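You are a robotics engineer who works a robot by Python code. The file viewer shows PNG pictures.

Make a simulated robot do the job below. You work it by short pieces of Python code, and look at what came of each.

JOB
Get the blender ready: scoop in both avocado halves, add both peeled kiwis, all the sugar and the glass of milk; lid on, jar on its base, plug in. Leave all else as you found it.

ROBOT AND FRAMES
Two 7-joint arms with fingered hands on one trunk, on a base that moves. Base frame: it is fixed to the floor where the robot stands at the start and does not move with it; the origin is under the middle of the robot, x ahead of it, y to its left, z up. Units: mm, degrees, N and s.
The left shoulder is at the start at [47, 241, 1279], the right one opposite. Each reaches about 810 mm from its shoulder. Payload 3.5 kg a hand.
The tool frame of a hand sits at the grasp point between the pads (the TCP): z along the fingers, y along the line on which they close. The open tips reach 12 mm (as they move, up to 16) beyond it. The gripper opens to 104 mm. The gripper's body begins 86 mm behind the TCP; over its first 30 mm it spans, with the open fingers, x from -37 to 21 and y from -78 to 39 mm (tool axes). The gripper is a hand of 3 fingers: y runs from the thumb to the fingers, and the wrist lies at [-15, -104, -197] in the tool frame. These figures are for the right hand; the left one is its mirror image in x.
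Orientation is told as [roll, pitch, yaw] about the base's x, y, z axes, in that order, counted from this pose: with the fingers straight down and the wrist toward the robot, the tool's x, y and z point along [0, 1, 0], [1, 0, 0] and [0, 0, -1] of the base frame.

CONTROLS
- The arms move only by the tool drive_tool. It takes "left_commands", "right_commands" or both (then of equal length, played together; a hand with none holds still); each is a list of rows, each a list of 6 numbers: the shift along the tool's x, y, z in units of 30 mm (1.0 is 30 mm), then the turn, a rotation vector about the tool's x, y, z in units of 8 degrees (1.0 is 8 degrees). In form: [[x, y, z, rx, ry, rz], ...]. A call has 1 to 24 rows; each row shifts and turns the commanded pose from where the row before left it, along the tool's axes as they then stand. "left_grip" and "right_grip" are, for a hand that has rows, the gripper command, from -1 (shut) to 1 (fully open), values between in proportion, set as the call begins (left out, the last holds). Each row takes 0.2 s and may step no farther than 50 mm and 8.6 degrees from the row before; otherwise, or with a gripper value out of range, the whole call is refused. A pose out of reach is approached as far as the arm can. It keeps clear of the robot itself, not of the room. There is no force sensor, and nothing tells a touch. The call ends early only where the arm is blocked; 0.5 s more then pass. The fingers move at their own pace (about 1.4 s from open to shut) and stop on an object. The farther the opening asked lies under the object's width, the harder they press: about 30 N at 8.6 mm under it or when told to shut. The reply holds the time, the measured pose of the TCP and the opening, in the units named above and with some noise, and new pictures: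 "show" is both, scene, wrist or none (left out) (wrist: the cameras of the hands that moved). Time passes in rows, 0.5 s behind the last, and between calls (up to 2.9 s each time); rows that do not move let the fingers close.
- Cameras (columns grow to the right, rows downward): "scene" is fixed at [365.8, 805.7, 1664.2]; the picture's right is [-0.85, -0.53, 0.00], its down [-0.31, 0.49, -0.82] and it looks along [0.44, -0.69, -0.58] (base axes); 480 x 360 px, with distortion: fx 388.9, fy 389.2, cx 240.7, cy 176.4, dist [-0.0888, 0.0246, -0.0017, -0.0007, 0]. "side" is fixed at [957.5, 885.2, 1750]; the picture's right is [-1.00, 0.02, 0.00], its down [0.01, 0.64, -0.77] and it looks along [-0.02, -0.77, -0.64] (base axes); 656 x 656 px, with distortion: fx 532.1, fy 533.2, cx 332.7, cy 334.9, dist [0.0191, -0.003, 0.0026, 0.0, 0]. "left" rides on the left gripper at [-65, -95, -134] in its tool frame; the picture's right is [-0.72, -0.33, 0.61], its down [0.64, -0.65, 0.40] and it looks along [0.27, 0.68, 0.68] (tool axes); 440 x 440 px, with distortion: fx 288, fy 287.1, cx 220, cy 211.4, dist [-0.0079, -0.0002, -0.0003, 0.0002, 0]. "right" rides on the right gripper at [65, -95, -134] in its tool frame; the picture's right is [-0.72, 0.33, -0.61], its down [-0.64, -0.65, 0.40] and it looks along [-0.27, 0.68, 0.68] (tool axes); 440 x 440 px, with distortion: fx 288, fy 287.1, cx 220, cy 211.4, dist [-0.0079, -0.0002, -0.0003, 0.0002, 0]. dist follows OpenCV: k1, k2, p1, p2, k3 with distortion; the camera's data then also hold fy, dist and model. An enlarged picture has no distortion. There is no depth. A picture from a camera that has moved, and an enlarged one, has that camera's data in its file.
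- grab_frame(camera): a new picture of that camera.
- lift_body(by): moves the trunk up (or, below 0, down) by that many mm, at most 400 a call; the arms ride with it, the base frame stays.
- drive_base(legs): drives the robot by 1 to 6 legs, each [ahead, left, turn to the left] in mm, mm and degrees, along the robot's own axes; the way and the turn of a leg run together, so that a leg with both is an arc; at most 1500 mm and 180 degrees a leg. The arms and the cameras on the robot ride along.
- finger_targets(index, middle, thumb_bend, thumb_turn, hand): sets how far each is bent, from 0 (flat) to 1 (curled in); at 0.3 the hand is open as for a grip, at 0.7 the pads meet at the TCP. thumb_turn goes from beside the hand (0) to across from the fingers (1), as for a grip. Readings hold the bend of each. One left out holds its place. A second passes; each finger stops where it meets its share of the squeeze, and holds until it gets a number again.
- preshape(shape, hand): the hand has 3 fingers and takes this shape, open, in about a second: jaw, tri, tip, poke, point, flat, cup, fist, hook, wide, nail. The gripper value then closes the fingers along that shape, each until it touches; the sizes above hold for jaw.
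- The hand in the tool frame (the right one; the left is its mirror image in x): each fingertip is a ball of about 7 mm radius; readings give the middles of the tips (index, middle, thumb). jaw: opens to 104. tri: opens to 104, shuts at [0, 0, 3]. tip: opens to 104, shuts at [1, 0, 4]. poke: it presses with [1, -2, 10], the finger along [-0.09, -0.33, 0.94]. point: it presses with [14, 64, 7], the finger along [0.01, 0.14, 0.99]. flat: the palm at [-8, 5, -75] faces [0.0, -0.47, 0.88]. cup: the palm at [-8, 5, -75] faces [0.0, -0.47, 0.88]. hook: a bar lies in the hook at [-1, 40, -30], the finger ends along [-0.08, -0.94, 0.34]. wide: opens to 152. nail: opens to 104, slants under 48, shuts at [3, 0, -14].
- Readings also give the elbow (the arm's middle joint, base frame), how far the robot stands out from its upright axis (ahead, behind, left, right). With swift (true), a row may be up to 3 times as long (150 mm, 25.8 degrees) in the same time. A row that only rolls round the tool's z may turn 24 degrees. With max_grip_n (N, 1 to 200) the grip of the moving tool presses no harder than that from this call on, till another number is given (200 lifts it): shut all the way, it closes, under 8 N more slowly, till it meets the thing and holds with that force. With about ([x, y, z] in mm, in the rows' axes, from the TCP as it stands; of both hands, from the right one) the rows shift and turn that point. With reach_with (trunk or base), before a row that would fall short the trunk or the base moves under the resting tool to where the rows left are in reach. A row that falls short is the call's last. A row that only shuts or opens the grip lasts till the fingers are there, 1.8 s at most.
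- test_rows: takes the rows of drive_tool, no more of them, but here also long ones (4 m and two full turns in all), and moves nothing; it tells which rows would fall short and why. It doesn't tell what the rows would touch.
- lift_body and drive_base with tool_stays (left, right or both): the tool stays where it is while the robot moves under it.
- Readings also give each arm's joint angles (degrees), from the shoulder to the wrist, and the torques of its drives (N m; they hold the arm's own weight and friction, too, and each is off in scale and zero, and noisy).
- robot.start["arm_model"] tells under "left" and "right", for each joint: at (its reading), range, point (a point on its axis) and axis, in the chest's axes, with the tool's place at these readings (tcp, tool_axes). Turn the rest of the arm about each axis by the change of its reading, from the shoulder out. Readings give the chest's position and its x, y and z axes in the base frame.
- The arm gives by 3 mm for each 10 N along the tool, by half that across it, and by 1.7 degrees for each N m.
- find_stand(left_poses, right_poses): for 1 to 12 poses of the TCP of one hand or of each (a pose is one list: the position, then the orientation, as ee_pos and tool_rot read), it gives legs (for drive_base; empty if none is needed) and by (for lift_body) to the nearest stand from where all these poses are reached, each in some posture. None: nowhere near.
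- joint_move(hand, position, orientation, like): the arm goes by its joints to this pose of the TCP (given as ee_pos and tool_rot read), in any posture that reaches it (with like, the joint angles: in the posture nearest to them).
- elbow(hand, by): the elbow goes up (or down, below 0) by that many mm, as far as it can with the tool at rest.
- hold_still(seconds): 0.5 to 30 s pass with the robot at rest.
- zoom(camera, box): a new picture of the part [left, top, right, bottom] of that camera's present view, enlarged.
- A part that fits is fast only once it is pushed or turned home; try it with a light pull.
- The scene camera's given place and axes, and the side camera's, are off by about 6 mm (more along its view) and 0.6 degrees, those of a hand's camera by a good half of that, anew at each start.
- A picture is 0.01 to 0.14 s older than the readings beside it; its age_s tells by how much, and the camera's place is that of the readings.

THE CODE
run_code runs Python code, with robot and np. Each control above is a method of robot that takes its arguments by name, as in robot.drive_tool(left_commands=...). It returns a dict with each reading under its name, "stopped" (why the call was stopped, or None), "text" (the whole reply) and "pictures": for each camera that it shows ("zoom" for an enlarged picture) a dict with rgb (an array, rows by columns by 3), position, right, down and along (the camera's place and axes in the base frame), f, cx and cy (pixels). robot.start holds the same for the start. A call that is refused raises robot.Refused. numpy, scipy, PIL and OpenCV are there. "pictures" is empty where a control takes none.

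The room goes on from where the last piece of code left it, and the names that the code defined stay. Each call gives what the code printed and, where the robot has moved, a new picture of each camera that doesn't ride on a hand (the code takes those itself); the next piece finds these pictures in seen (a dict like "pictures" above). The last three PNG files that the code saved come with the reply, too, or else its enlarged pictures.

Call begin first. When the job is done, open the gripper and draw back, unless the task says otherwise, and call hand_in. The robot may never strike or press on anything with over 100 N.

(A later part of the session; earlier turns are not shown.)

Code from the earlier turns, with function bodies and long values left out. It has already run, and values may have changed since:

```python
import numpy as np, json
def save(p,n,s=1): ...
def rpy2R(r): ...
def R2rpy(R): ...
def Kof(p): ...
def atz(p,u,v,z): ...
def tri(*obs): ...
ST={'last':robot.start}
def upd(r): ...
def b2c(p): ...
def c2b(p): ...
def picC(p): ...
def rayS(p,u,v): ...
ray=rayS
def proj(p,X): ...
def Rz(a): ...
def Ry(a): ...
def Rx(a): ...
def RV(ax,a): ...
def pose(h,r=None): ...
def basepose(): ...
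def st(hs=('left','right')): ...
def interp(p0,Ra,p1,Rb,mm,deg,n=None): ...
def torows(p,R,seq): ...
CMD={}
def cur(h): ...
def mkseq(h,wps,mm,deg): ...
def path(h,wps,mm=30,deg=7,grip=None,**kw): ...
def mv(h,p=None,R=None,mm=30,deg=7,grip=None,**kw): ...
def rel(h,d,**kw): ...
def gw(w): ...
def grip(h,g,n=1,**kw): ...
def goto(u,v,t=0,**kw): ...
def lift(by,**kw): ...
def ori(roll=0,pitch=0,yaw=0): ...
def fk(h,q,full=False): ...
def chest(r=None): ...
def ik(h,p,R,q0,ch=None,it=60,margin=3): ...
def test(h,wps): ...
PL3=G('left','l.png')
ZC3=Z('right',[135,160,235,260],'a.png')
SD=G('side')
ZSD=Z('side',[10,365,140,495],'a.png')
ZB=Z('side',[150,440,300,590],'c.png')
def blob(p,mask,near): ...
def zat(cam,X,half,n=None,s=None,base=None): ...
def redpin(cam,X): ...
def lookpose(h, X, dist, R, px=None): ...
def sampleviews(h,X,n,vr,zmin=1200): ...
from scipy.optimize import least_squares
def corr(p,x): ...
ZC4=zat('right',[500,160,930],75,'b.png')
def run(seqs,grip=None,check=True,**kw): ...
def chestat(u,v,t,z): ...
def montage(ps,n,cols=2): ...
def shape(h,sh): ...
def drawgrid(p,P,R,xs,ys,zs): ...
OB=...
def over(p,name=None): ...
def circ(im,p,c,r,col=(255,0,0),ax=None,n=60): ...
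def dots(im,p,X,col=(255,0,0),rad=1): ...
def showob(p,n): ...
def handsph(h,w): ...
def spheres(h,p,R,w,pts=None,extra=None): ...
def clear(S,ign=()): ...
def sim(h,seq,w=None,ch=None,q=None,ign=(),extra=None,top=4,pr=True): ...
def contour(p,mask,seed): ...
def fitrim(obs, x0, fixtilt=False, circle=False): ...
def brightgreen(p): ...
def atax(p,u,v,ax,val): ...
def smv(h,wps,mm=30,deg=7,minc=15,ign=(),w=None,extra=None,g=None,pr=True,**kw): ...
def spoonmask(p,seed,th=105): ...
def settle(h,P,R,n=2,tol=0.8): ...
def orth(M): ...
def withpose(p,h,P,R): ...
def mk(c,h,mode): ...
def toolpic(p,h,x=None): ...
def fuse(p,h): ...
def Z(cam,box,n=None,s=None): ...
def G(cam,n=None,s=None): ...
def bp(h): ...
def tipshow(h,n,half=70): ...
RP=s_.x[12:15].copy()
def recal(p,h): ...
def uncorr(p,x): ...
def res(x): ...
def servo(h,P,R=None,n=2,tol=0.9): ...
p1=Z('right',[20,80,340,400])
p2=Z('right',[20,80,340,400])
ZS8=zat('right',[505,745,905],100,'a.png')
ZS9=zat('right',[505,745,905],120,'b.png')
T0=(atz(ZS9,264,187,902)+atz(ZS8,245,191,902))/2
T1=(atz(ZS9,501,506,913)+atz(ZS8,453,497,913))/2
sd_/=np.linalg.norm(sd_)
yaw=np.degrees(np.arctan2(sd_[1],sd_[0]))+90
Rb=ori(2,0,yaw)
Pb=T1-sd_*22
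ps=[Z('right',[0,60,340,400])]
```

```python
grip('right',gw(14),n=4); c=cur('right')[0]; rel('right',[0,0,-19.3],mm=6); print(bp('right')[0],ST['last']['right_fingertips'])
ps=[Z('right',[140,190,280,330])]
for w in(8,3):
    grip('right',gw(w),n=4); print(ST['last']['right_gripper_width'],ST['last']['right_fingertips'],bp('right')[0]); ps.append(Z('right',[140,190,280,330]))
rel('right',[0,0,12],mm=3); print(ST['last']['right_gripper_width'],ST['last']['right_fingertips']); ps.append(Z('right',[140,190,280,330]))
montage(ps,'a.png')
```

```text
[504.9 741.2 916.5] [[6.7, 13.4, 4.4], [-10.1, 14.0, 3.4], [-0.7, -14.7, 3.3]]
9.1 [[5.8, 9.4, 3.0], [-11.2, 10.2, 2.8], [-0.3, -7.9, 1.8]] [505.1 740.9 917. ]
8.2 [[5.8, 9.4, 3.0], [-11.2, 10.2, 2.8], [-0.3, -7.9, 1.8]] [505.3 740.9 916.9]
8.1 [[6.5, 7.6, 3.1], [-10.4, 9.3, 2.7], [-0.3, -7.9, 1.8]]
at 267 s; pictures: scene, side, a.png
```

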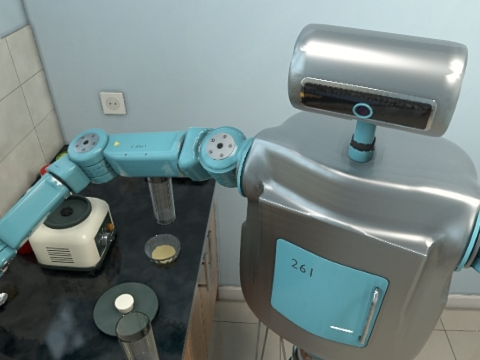

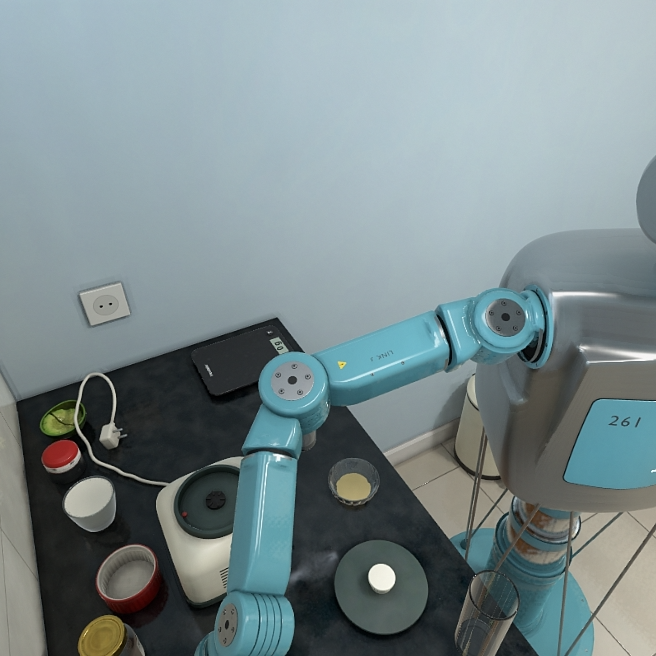

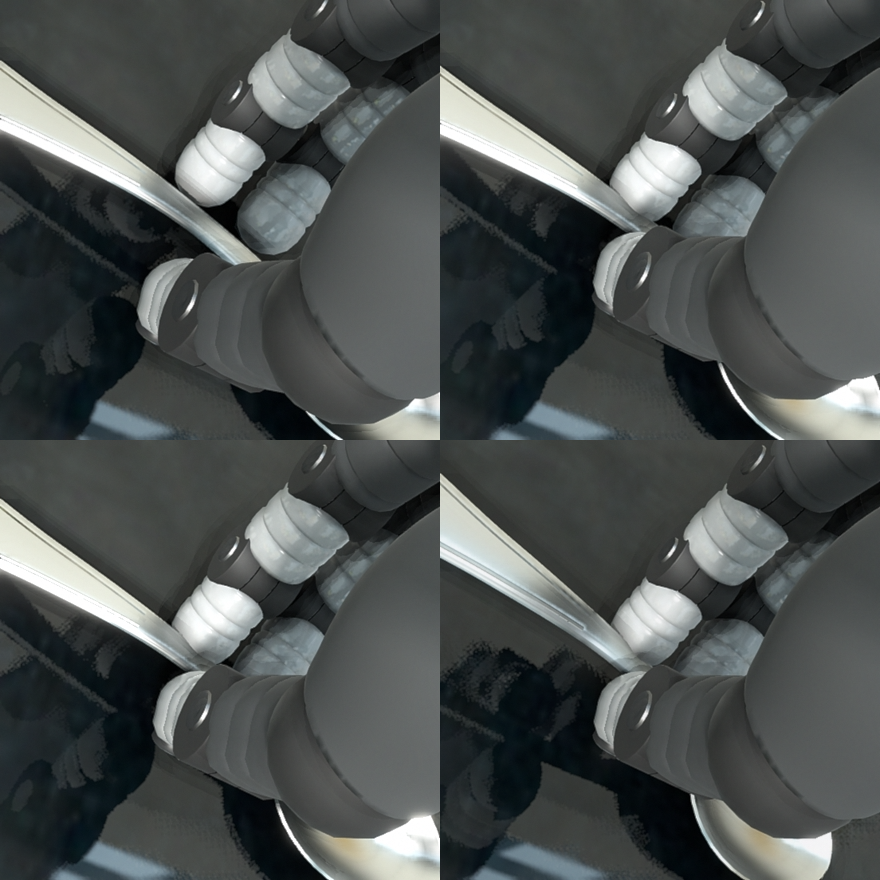

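```python
ps=[Z('right',[0,60,340,400])]
upd(robot.hold_still(seconds=3)); print(ST['last']['right_gripper_width'],ST['last']['right_fingertips']); ps.append(Z('right',[0,60,340,400]))
rel('right',[0,0,15],mm=4); print(ST['last']['right_gripper_width'],ST['last']['right_fingertips']); ps.append(Z('right',[0,60,340,400]))
upd(robot.hold_still(seconds=3)); print(ST['last']['right_gripper_width'],ST['last']['right_fingertips']); ps.append(Z('right',[0,60,340,400]))
montage(ps,'a.png')
```

```text
6.9 [[5.5, 6.7, 3.0], [-10.4, 9.3, 2.7], [0.1, -5.5, 0.8]]
6.9 [[5.5, 6.7, 3.0], [-10.4, 9.3, 2.7], [0.1, -5.5, 0.8]]
6.9 [[5.5, 6.7, 3.0], [-10.4, 9.3, 2.7], [0.1, -5.5, 0.8]]
at 274 s; pictures: scene, side, a.png
```

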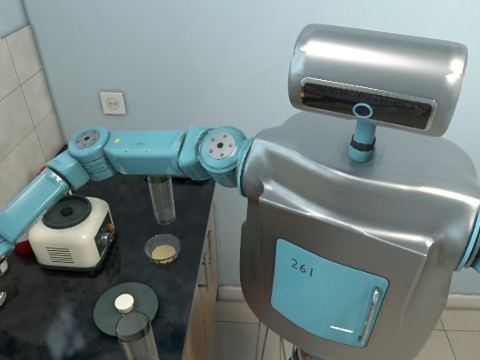

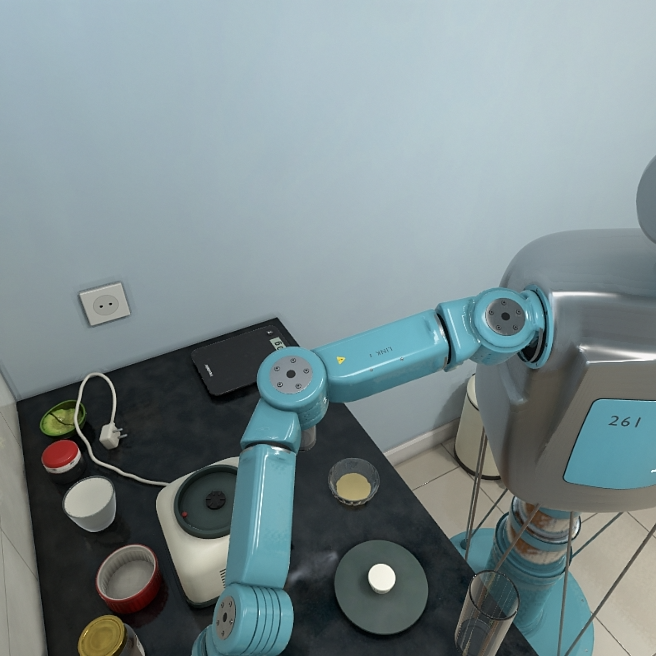

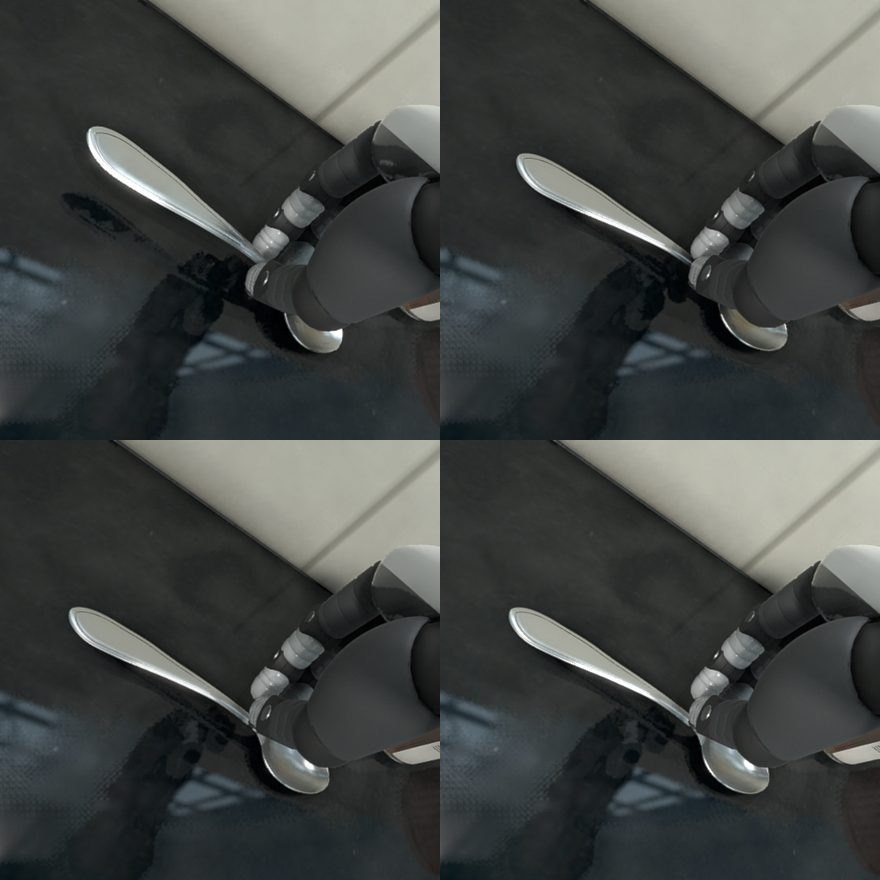

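```python
grip('right',gw(22),n=4)
p=Z('right',[0,60,340,400],'b.png')
ps=[]
for b in(0.7,0.78,0.85,0.92,1.0):
    r=upd(robot.finger_targets(index=b,middle=b,thumb_bend=b,hand='left')); print(b,r['left_fingertips'],r['left_bend'])
for b in(0.6,0.5,0.4):
    r=upd(robot.finger_targets(index=b,middle=b,thumb_bend=b,hand='left')); print(b,r['left_fingertips'],r['left_bend'])
shape('left','jaw');
```

```text
0.7 [[-6.7, 8.1, 3.8], [10.5, 6.8, 4.2], [-1.1, -9.2, 2.5]] [0.69, 0.7, 0.69, 1.0]
0.78 [[-7.9, 7.1, 1.7], [10.1, -5.8, -10.4], [-3.0, -1.7, 2.0]] [0.71, 0.77, 0.72, 1.0]
0.85 [[-9.2, 8.4, 0.8], [10.6, -10.8, -22.8], [-2.9, 1.0, -1.2]] [0.71, 0.83, 0.71, 1.0]
0.92 [[-9.5, 11.5, 1.4], [9.9, -12.4, -38.1], [-3.1, 6.9, -3.4]] [0.69, 0.89, 0.74, 1.0]
1.0 [[-8.7, 15.2, 3.0], [9.7, -6.6, -55.9], [-2.4, 14.6, -7.8]] [0.65, 0.99, 0.8, 1.0]
0.6 [[-6.2, 19.1, 4.3], [9.9, 4.0, -21.6], [-1.0, -20.2, 2.4]] [0.61, 0.78, 0.61, 1.0]
0.5 [[-6.0, 33.7, 4.4], [11.5, 30.8, 1.6], [0.9, -33.6, 2.9]] [0.5, 0.53, 0.51, 1.0]
0.4 [[-6.4, 45.8, 4.1], [11.5, 46.0, 4.2], [3.9, -46.4, 2.5]] [0.4, 0.4, 0.39, 1.0]
at 286 s; pictures: scene, side, b.png
```

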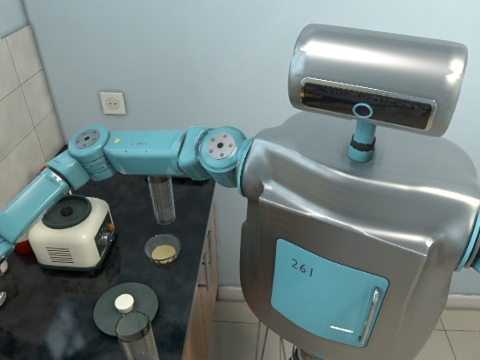

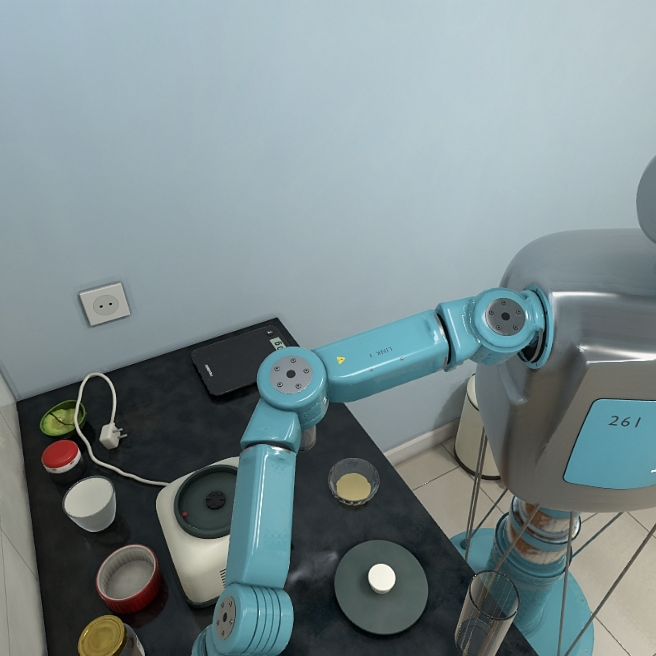

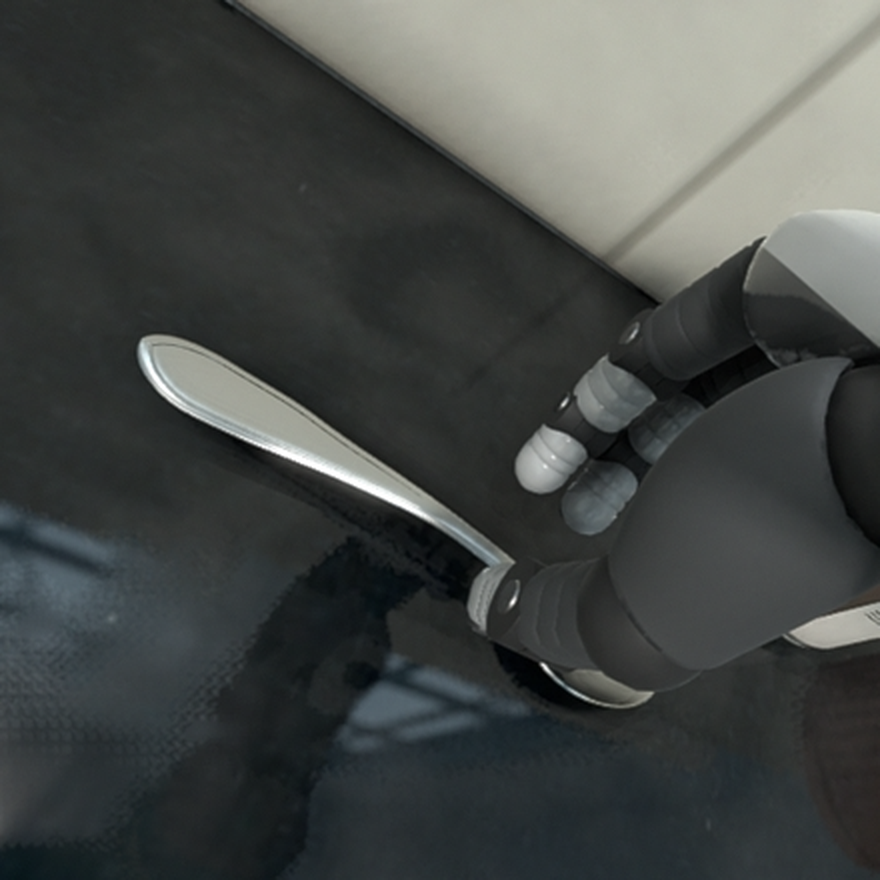

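```python
T0=atz(p,146,345,902); print(T0, atz(p,470,536,913),atz(p,640,706,912))
Pb=T0+sd_*97; Pb[2]=914.5; print(Pb)
mv('right',Pb+[0,0,12],Rb,mm=10); mv('right',Pb,Rb,mm=5); servo('right',Pb)
BX=[20,80,340,400]
ps=[Z('right',BX)]
grip('right',-1,n=10,max_grip_n=6); print(ST['last']['right_gripper_width'],ST['last']['right_fingertips']); ps.append(Z('right',BX))
montage(ps,'a.png')
```

```text
[531.9 833.4 902. ] [512.  743.7 913. ] [484.  680.5 912. ]
[505.8 740.  914.5]
  dev right [1.2 1.4 3.2] 0.1
at [504.1 739.9 912.2] err [-1.8 -0.1 -2.3]
0.0 [[6.0, 3.8, 4.0], [-11.2, 3.9, 3.0], [0.7, -5.7, 1.6]]
at 292 s; pictures: scene, side, a.png
```

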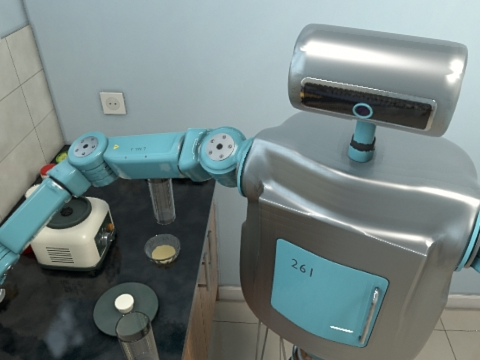

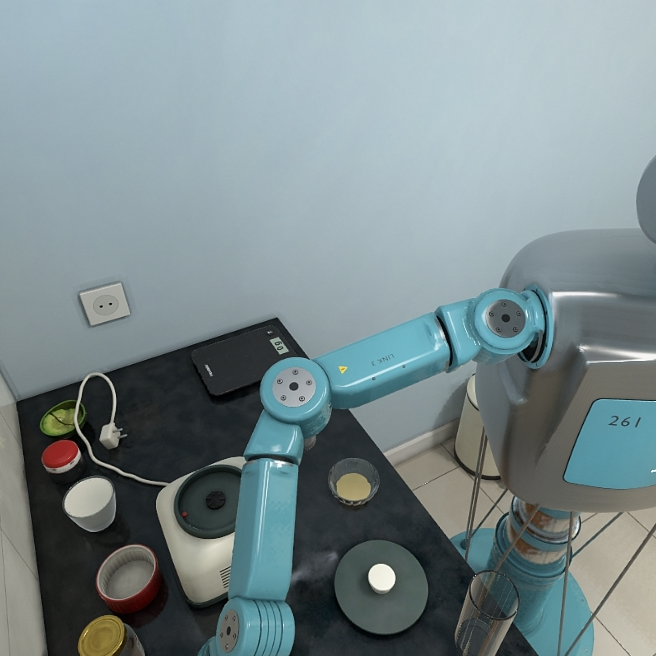

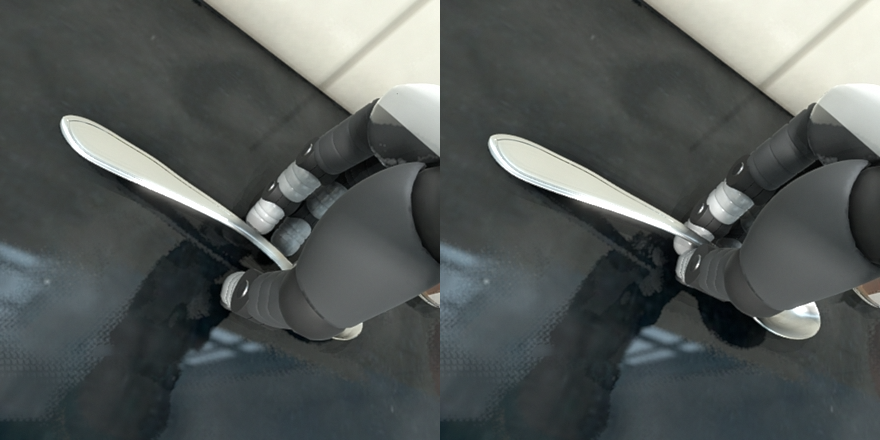

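```python
def ft(h,**k):
    r=upd(robot.finger_targets(hand=h,**k)); print(k,r[h+'_fingertips'],r[h+'_bend']); return r
rel('right',[0,0,2.5]); ps=[]
ft('right',middle=0.76); ps.append(Z('right',BX))
ft('right',thumb_bend=0.62,index=0.75); ps.append(Z('right',BX))
montage(ps,'a.png')
```

```text
dev right [1.4 1.7 2.5] 0.1
{'middle': 0.76} [[5.8, 3.1, 4.6], [-11.3, 2.9, 1.4], [0.7, -5.7, 1.6]] [0.71, 0.72, 0.71, 1.0]
{'thumb_bend': 0.62, 'index': 0.75} [[5.5, 4.4, 3.0], [-10.9, -0.9, -2.6], [-0.8, -18.7, 3.4]] [0.71, 0.74, 0.62, 1.0]
at 295 s; pictures: scene, side, a.png
```

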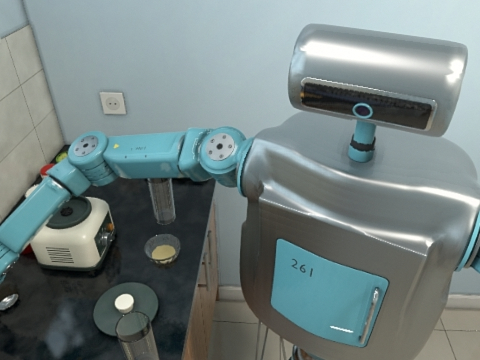

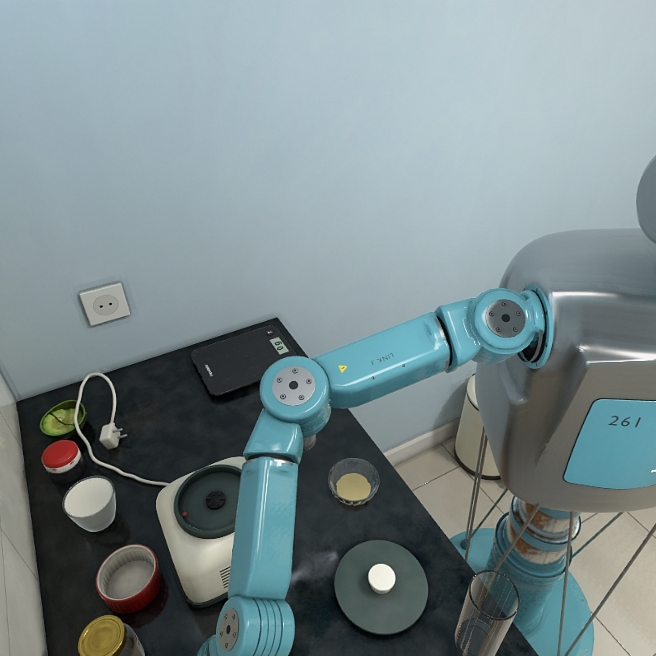

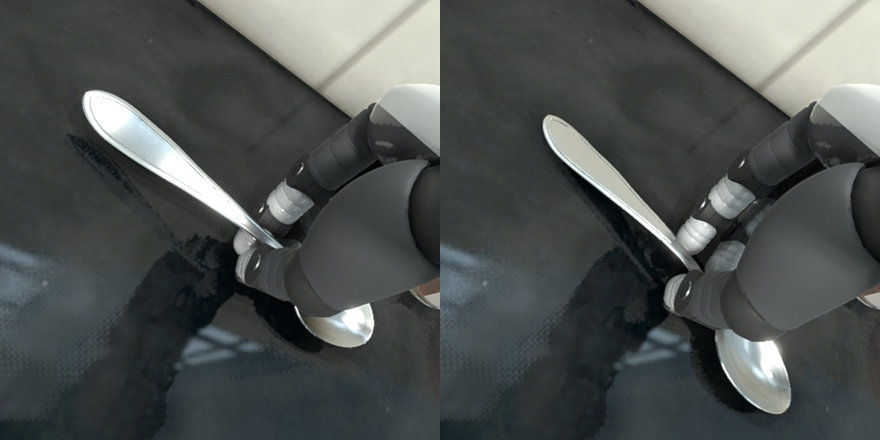

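```python
grip('right',gw(34),n=6,max_grip_n=200); rel('right',[0,0,40],mm=10)
smv('right',[([390,690,1120],ori(0,0,0))],g=1); ZS8=zat('right',[495,760,905],110,'a.png')
smv('right',[([250,620,1130],ori(0,35,30))]); st(['right']); ZL1=zat('right',[188,711,925],110,'b.png')
```

```text
dev right [1.4 1.8 2.5] 0.1
right ikerr 0.0 q [  69.9  109.1  -61.6  116.8 -116.    78.6 -106.7] elb [ 163.4  423.2 1309.6] [('counter', (67, 0, 19)), ('honey', (72, 0, 13)), ('back', (77, 0, 13)), ('base', (102, 4, 32))]
  dev right [0.8 0.9 2.9] 0.5
right ikerr 0.0 q [  79.3  117.4  -64.4  117.1  -79.3   95.6 -147.9] elb [ 128.1  390.2 1310.5] [('base', (84, 6, 19)), ('seat', (89, 5, 19)), ('honey', (164, 0, 19)), ('lid', (169, 6, 9))]
t 302.4 base [-293.3  703.3   60.3] chest [-279.3  727.1 1267. ] trunk [-361.0, 393.0]
right [ 250.   621.  1131.2] rpy [-0.3 34.7 29.8] w 98.0 jaw q [  78.2  117.4  -62.7  117.2  -78.9   95.7 -147.5] elb [ 128.1  391.6 1310.5]
at 302 s; pictures: scene, side, a.png, b.png
```

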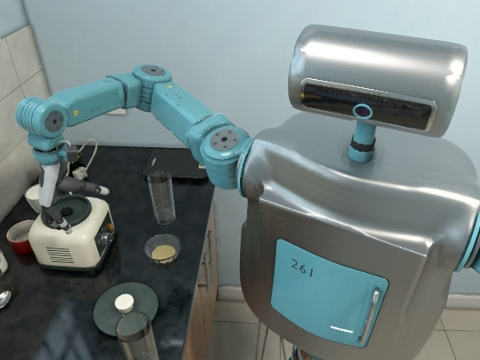

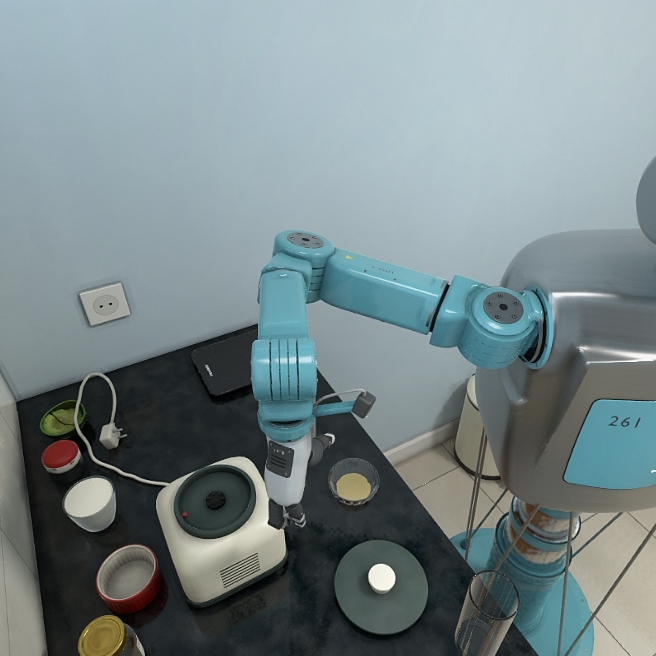

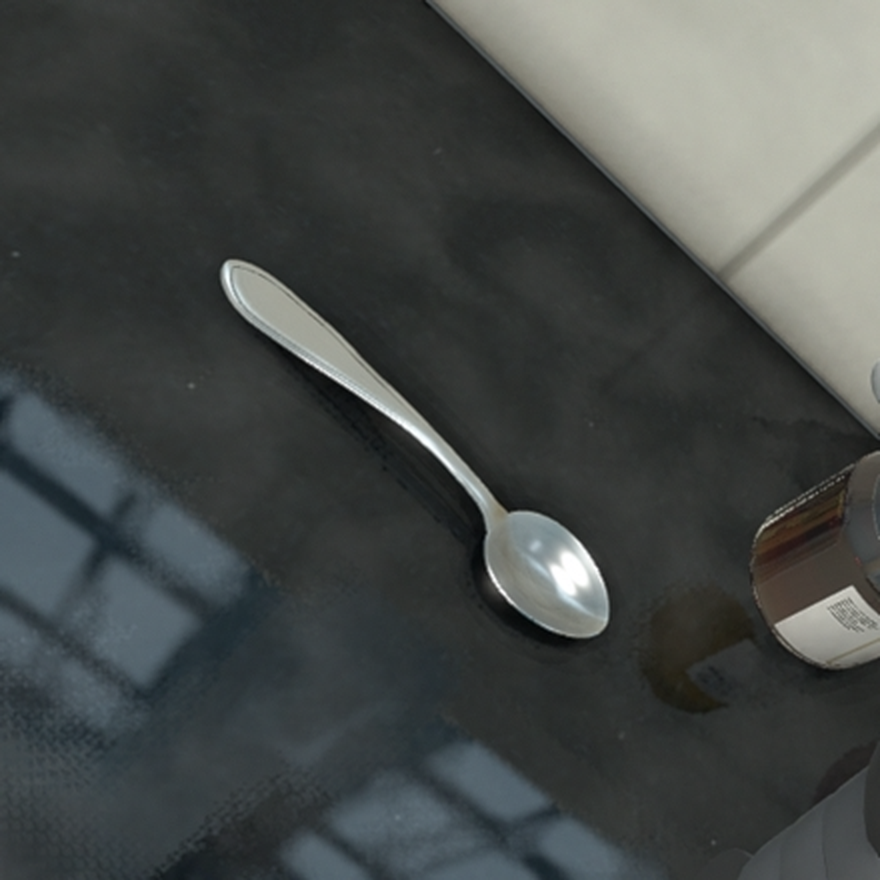

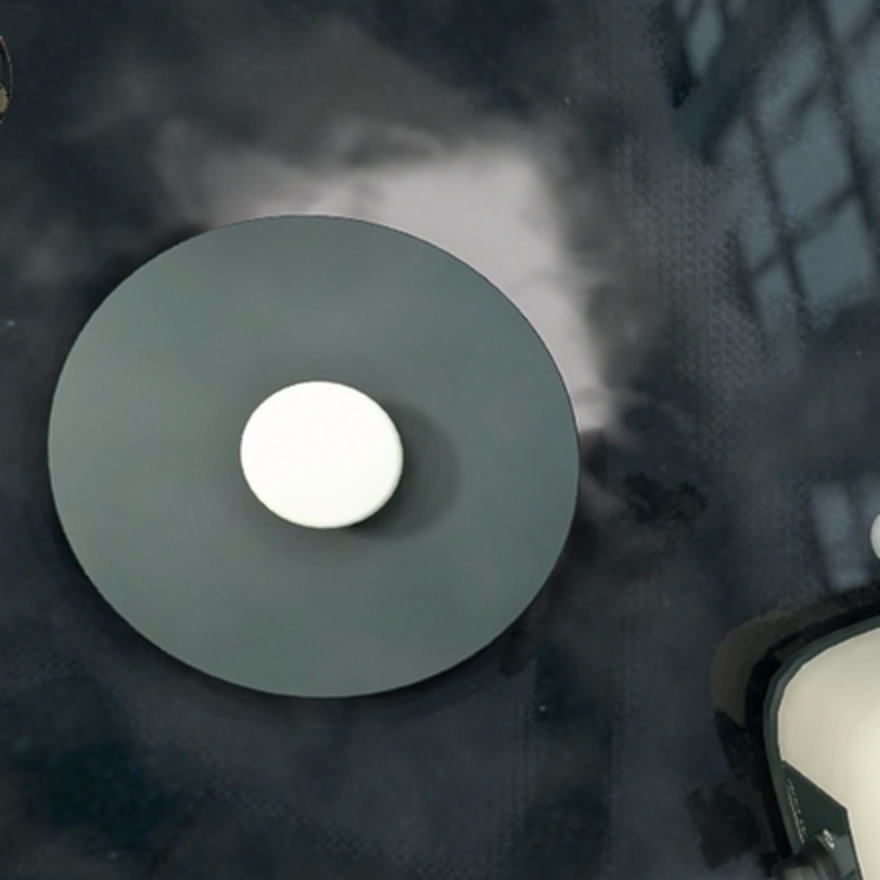

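```python
ZL2=zat('side',[188,711,925],60,'a.png')
smv('right',[([330,680,1100],ori(0,10,60)),([290,640,1030],ori(20,0,100))]) if 0 else None
ZL3=zat('scene',[188,711,925],50,'b.png',base=G('scene',s=1))
def maskcont(p,mask,seed): return contour(p,mask,seed)
a=over(ZL1).astype(float); k1=contour(ZL1,a.mean(2)>215,(320,450))
a=over(ZL2).astype(float); 
print(proj(ZL2,[188,711,942]))
```

```text
[330.9 300.5]
at 302 s; pictures: a.png, b.png
```

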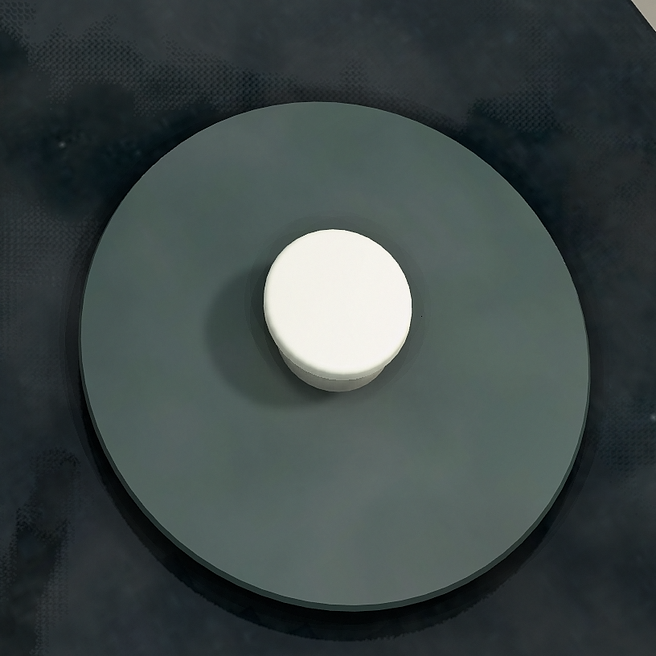

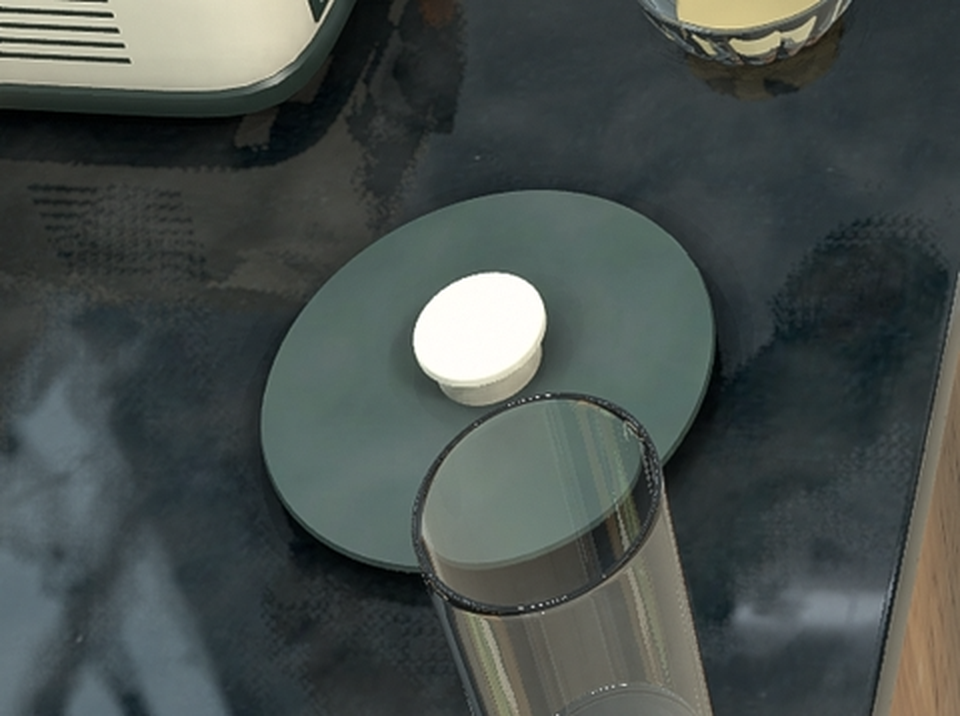

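```python
SO=[(ZB,152,327,RP),(ZL2,63,145,atz(ZL1,543,709,901)),(ZL2,653,417,atz(ZL1,10,323,901))]
pairs=[((ZSD,208,244),[(ZC3,615,388),(ZC4,683,417)]),((ZSD,513,294),[(ZC3,318,635),(ZC4,418,584)]),((ZL2,338,302),[(ZL1,322,454)]),((SD,102,640),[(PL3,812,49)])]
def res(x):
    r=[]
    for p,u,v,X in SO:
        o,w=ray(corr(p,x),u,v); d=X-o; r+=list((d-w*(d@w))/1.)
    for (p,u,v),ob in pairs: r+=[e/1.2 for e in tri_raw((corr(p,x),u,v),*ob)]
    return np.array(r+list(x[:3]/4)+list(x[3:]/.35))
def tri_raw(*obs):
    X,_=tri(*obs); out=[]
    for p,u,v in obs:
        o,w=ray(p,u,v); d=X-o; out+=list(d-w*(d@w))
    return out
s_=least_squares(res,np.zeros(6)); SIDE=s_.x; print(np.round(SIDE,2).tolist(),s_.fun)
_Z2,_G2=Z,G
def Z(cam,box,n=None,s=None):
    p=_Z2(cam,box,n,s); return corr(p,SIDE) if cam=='side' else p
def G(cam,n=None,s=None):
    p=_G2(cam,n,s); return corr(p,SIDE) if cam=='side' else p
for n_ in 'ZL2 ZB ZSD ZSO SD'.split(): globals()[n_]=corr(globals()[n_],SIDE)
def fitcirc(obs,x0):
    x,e=fitrim([(p,np.array(P,float)) for p,P in obs],[x0[0],x0[1],x0[2],0,x0[3],x0[3],0,0,0],fixtilt=True,circle=True); return x[[0,1,2,4]],round(e,2)
print('knob',fitcirc([(ZL1,k1),(ZL2,[(265,300),(290,245),(335,229),(385,250),(411,300),(395,350),(340,373),(290,352)])],[188,711,942,18]))
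print('disc',fitcirc([(ZL1,[(48,440),(120,287),(310,215),(490,280),(579,460),(510,622),(330,697),(130,620)]),(ZL2,[(81,335),(150,168),(320,101),(500,172),(589,365),(520,538),(340,605),(150,517)])],[188,711,920,66]))
```

```text
[0.39, -0.24, 1.5, 0.06, 0.07, -0.03] [-0.1  0.2 -0.1  0.1 -0.2  0.1 -0.  -0.1  0.   0.3 -0.1  0.2 -0.  -0.4  0.2 -0.2  0.5 -0.4 -0.4  0.3 -0.3  0.5  0.1  0.2 -0.1 -0.4  0.  -0.   0.
  0.   0.  -0.  -0.   0.  -0.2  0.1 -0.   0.2 -0.1  0.1 -0.1  0.4  0.2  0.2 -0.1]
knob (array([181.3, 708.6, 934.8,  20.4]), np.float64(0.15))
disc (array([181.5, 708.5, 913. ,  72.8]), np.float64(0.37))
at 302 s; pictures: none, as the robot has not moved
```

```python
OB['lid']=[181.4,708.6,73,914]; OB['knob']=[181.4,708.6,21,937]
LID0=np.array([181.4,708.6,913]); Rl=ori(0,0,45); Pl=np.array([181.4,708.6,928.])
smv('right',[(Pl+[0,0,100],Rl),(Pl+[0,0,35],Rl)],g=gw(64),w=64,minc=10); st(['right'])
smv('right',[(Pl+[0,0,1],Rl)],mm=8,ign=('lid','knob'),minc=5); servo('right',Pl)
p1=Z('right',BX)
grip('right',-1,n=6,max_grip_n=20); print(ST['last']['right_gripper_width'],ST['last']['right_fingertips']); LIDG=bp('right')
rel('right',[0,0,25],mm=8); p2=Z('right',BX); print(ST['last']['right_gripper_width'],ST['last']['right_fingertips'])
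montage([p1,p2],'a.png'); zat('scene',[188,711,945],60,'b.png',base=G('scene',s=1));
```

```text
right ikerr 62.0 q [  58.3  116.8  -98.6  141.  -161.    32.4  -98.4] elb [ 138.8  405.6 1327.7] [('knob', (21, 8, 9)), ('lid', (38, 8, 9)), ('counter', (52, 8, 9)), ('sugar', (82, 8, 32))]
right hand would fall short: row 4, 5, 6, 7, 9 (row 4: joint 4 at its end (1 is at the shoulder); short by 5.0 mm and 1.0 degrees; the last pose is in reach with the trunk moved by 50.0 mm; with reach_with the robot looks for a place from which the rows are in reach)
right fingertips at the last pose, as now bent (base frame): [[879.0, 540.0, 961.0], [897.0, 538.0, 960.0], [857.0, 426.0, 962.0]]
Traceback (most recent call last):
  File "code63", line 4, in <module>
    smv('right',[(Pl+[0,0,100],Rl),(Pl+[0,0,35],Rl)],g=gw(64),w=64,minc=10); st(['right'])
    ~~~^^^^^^^^^^^^^^^^^^^^^^^^^^^^^^^^^^^^^^^^^^^^^^^^^^^^^^^^^^^^^^^^^^^^
  File "code28", line 8, in smv
    return run({h:seq},{h:g},**kw)
  File "code22", line 11, in run
    if 'would fall short' in t: print(t); raise RuntimeError('would fall short')
                                          ^^^^^^^^^^^^^^^^^^^^^^^^^^^^^^^^^^^^^^
RuntimeError: would fall short
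at 302 s; pictures: scene, side
```

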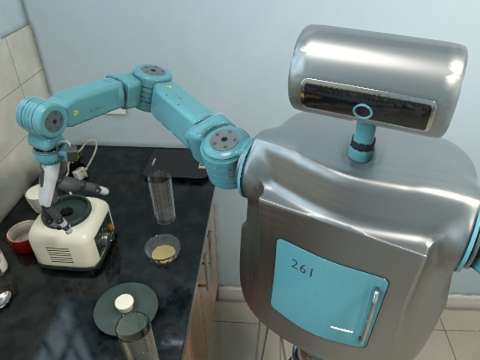

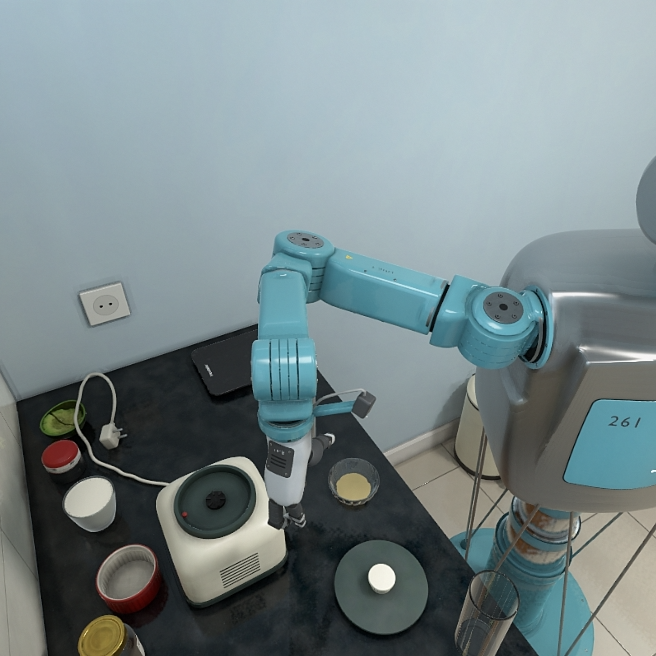

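```python
smv('right',[([250,680,1200],ori(0,10,45))])
r=upd(robot.drive_base(legs=[[0,0,-45]])); CMD.clear(); st()
Rl=ori(0,0,25)
smv('right',[([170,600,1180],Rl),(Pl+[0,0,100],Rl),(Pl+[0,0,35],Rl)],g=gw(64),w=64,minc=10); st(['right'])
smv('right',[(Pl+[0,0,1],Rl)],mm=8,ign=('lid','knob'),minc=5); servo('right',Pl)
p1=Z('right',BX)
grip('right',-1,n=6,max_grip_n=20); print(ST['last']['right_gripper_width'],ST['last']['right_fingertips']); LIDG=bp('right')
rel('right',[0,0,25],mm=8); p2=Z('right',BX); print(ST['last']['right_gripper_width'],ST['last']['right_fingertips'])
montage([p1,p2],'a.png'); zat('scene',[188,711,945],60,'b.png',base=G('scene',s=1));
```

```text
right ikerr 0.0 q [  88.   118.4  -52.9  127.2  -80.3   88.3 -152.7] elb [ 119.3  383.3 1297.1] [('base', (106, 0, 19)), ('seat', (112, 0, 19)), ('glassB', (176, 4, 50)), ('knob', (192, 0, 9))]
t 306.5 base [-292.6  699.3   15.3] chest [-264.8  707.9 1268.6] trunk [-362.0, 392.0]
left [  88.7 1068.7 1358.9] rpy [ 0.1  0.3 20.9] w 99.3 jaw q [ 113.8   43.7  -56.2   97.1   76.8 -114.8   50.8] elb [-153.3 1187.7 1355.1]
right [  79.5  303.9 1201.4] rpy [-0.2  9.7 -0.1] w 98.0 jaw q [  88.7  117.5  -53.2  127.6  -81.2   88.9 -151.5] elb [-218.8  185.  1297. ]
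right ikerr 0.0 q [  64.1   40.3  -76.6  120.2 -147.5   80.4 -112.1] elb [  74.1  371.9 1146.3] [('knob', (21, 20, 9)), ('lid', (38, 20, 9)), ('glassB', (40, 20, 49)), ('counter', (52, 20, 9))]
t 311.1 base [-292.5  699.2   15.3] chest [-263.8  706.7 1266.7] trunk [-362.0, 392.0]
right [182.  709.1 963.3] rpy [ 0.   0.  25.1] w 64.3 jaw q [  65.2   40.3  -77.3  120.  -146.9   80.2 -111.8] elb [  73.2  372.4 1150. ]
right ikerr 0.1 q [  61.8   39.7  -79.6  117.4 -151.7   76.6 -110.8] elb [  69.9  371.9 1133. ] [('counter', (18, 4, 9)), ('glassB', (31, 4, 49)), ('glassA', (81, 4, 39)), ('sugar', (89, 4, 29))]
at [181.7 707.  927.2] err [ 0.3 -1.6 -0.8]
29.1 [[6.4, 19.6, 3.7], [-10.5, 16.9, 3.4], [0.3, -24.2, 2.5]]
27.1 [[6.4, 19.6, 3.7], [-10.5, 16.9, 3.4], [0.3, -24.2, 2.5]]
at 318 s; pictures: scene, side, a.png, b.png
```

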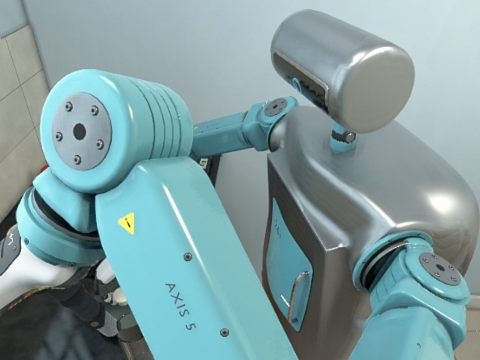

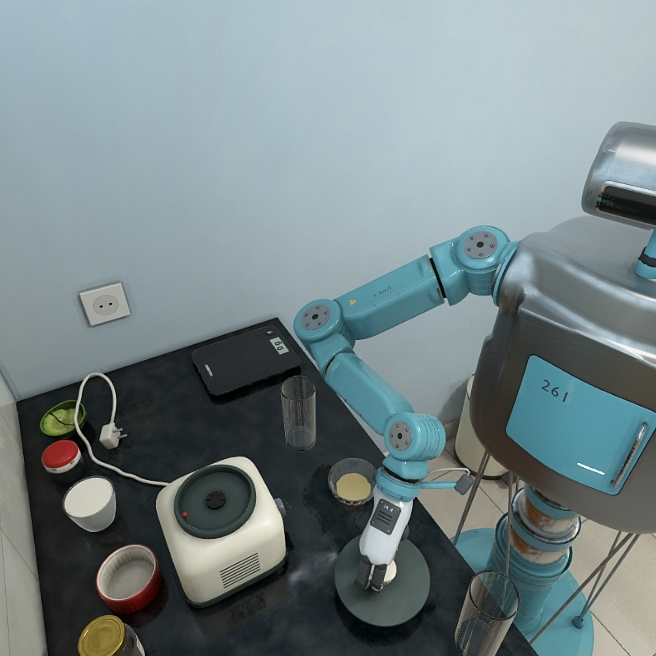

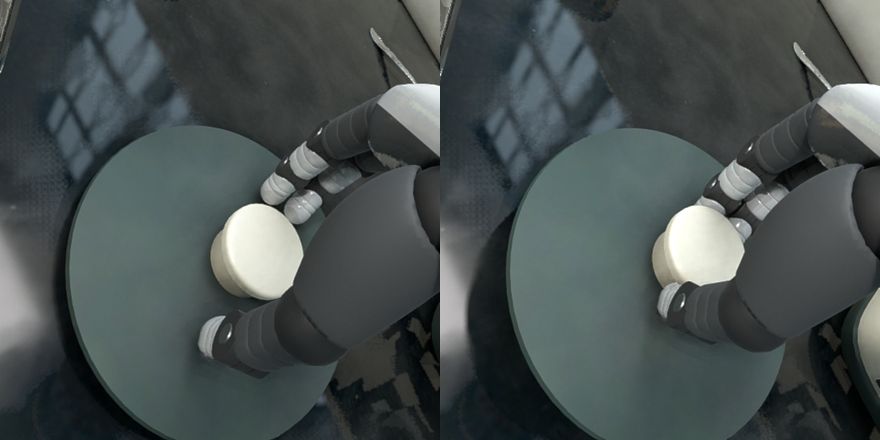

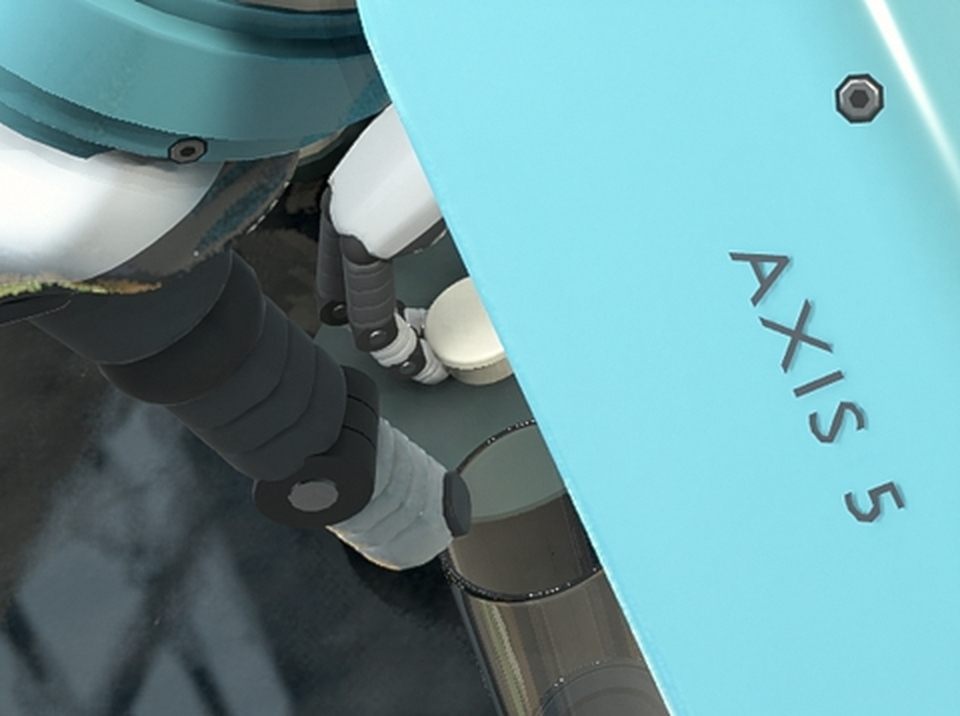

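```python
def lidsph():
    t=np.linspace(0,2*np.pi,12,endpoint=False); return np.c_[63*np.cos(t),63*np.sin(t),np.full(12,19),np.full(12,10)]
smv('right',[(Pl+[0,0,200],Rl)],extra=lidsph(),ign=('lid','knob'),minc=10)
lift(1380-chest()[0][2])
smv('right',[([200,640,1260],ori(75,0,-10))],extra=lidsph(),ign=('lid','knob')); st(['right'])
P,R=bp('right'); ZL4=zat('side',P+R@[0,0,20],90,'a.png'); LP4=(P,R); ZL5=G('right','b.png')
```

```text
right ikerr 0.0 q [  83.6   37.8  -64.5  123.  -123.2   97.1 -114.6] elb [ 106.1  388.9 1227.4] [('glassB', (46, 0, 61)), ('glassA', (47, 0, 41)), ('counter', (53, 0, 41)), ('sugar', (54, 0, 48))]
right ikerr 0.2 q [  14.9   67.9  -23.5  134.9 -161.    31.3  -49.3] elb [ -74.8  225.2 1265.1] [('glassA', (174, 0, 41)), ('side', (175, 10, 61)), ('seat', (193, 10, 46)), ('glassB', (194, 11, 54))]
t 324.5 base [-292.5  699.2   15.3] chest [-283.3  702.6 1383. ] trunk [-476.0, 278.0]
right [ 199.6  639.7 1262. ] rpy [ 74.8   0.2 -10.3] w 27.5 jaw q [  16.8   69.4  -26.2  135.1 -163.3   31.3  -45.8] elb [ -72.5  222.9 1274.6]
at 324 s; pictures: scene, side, a.png, b.png
```

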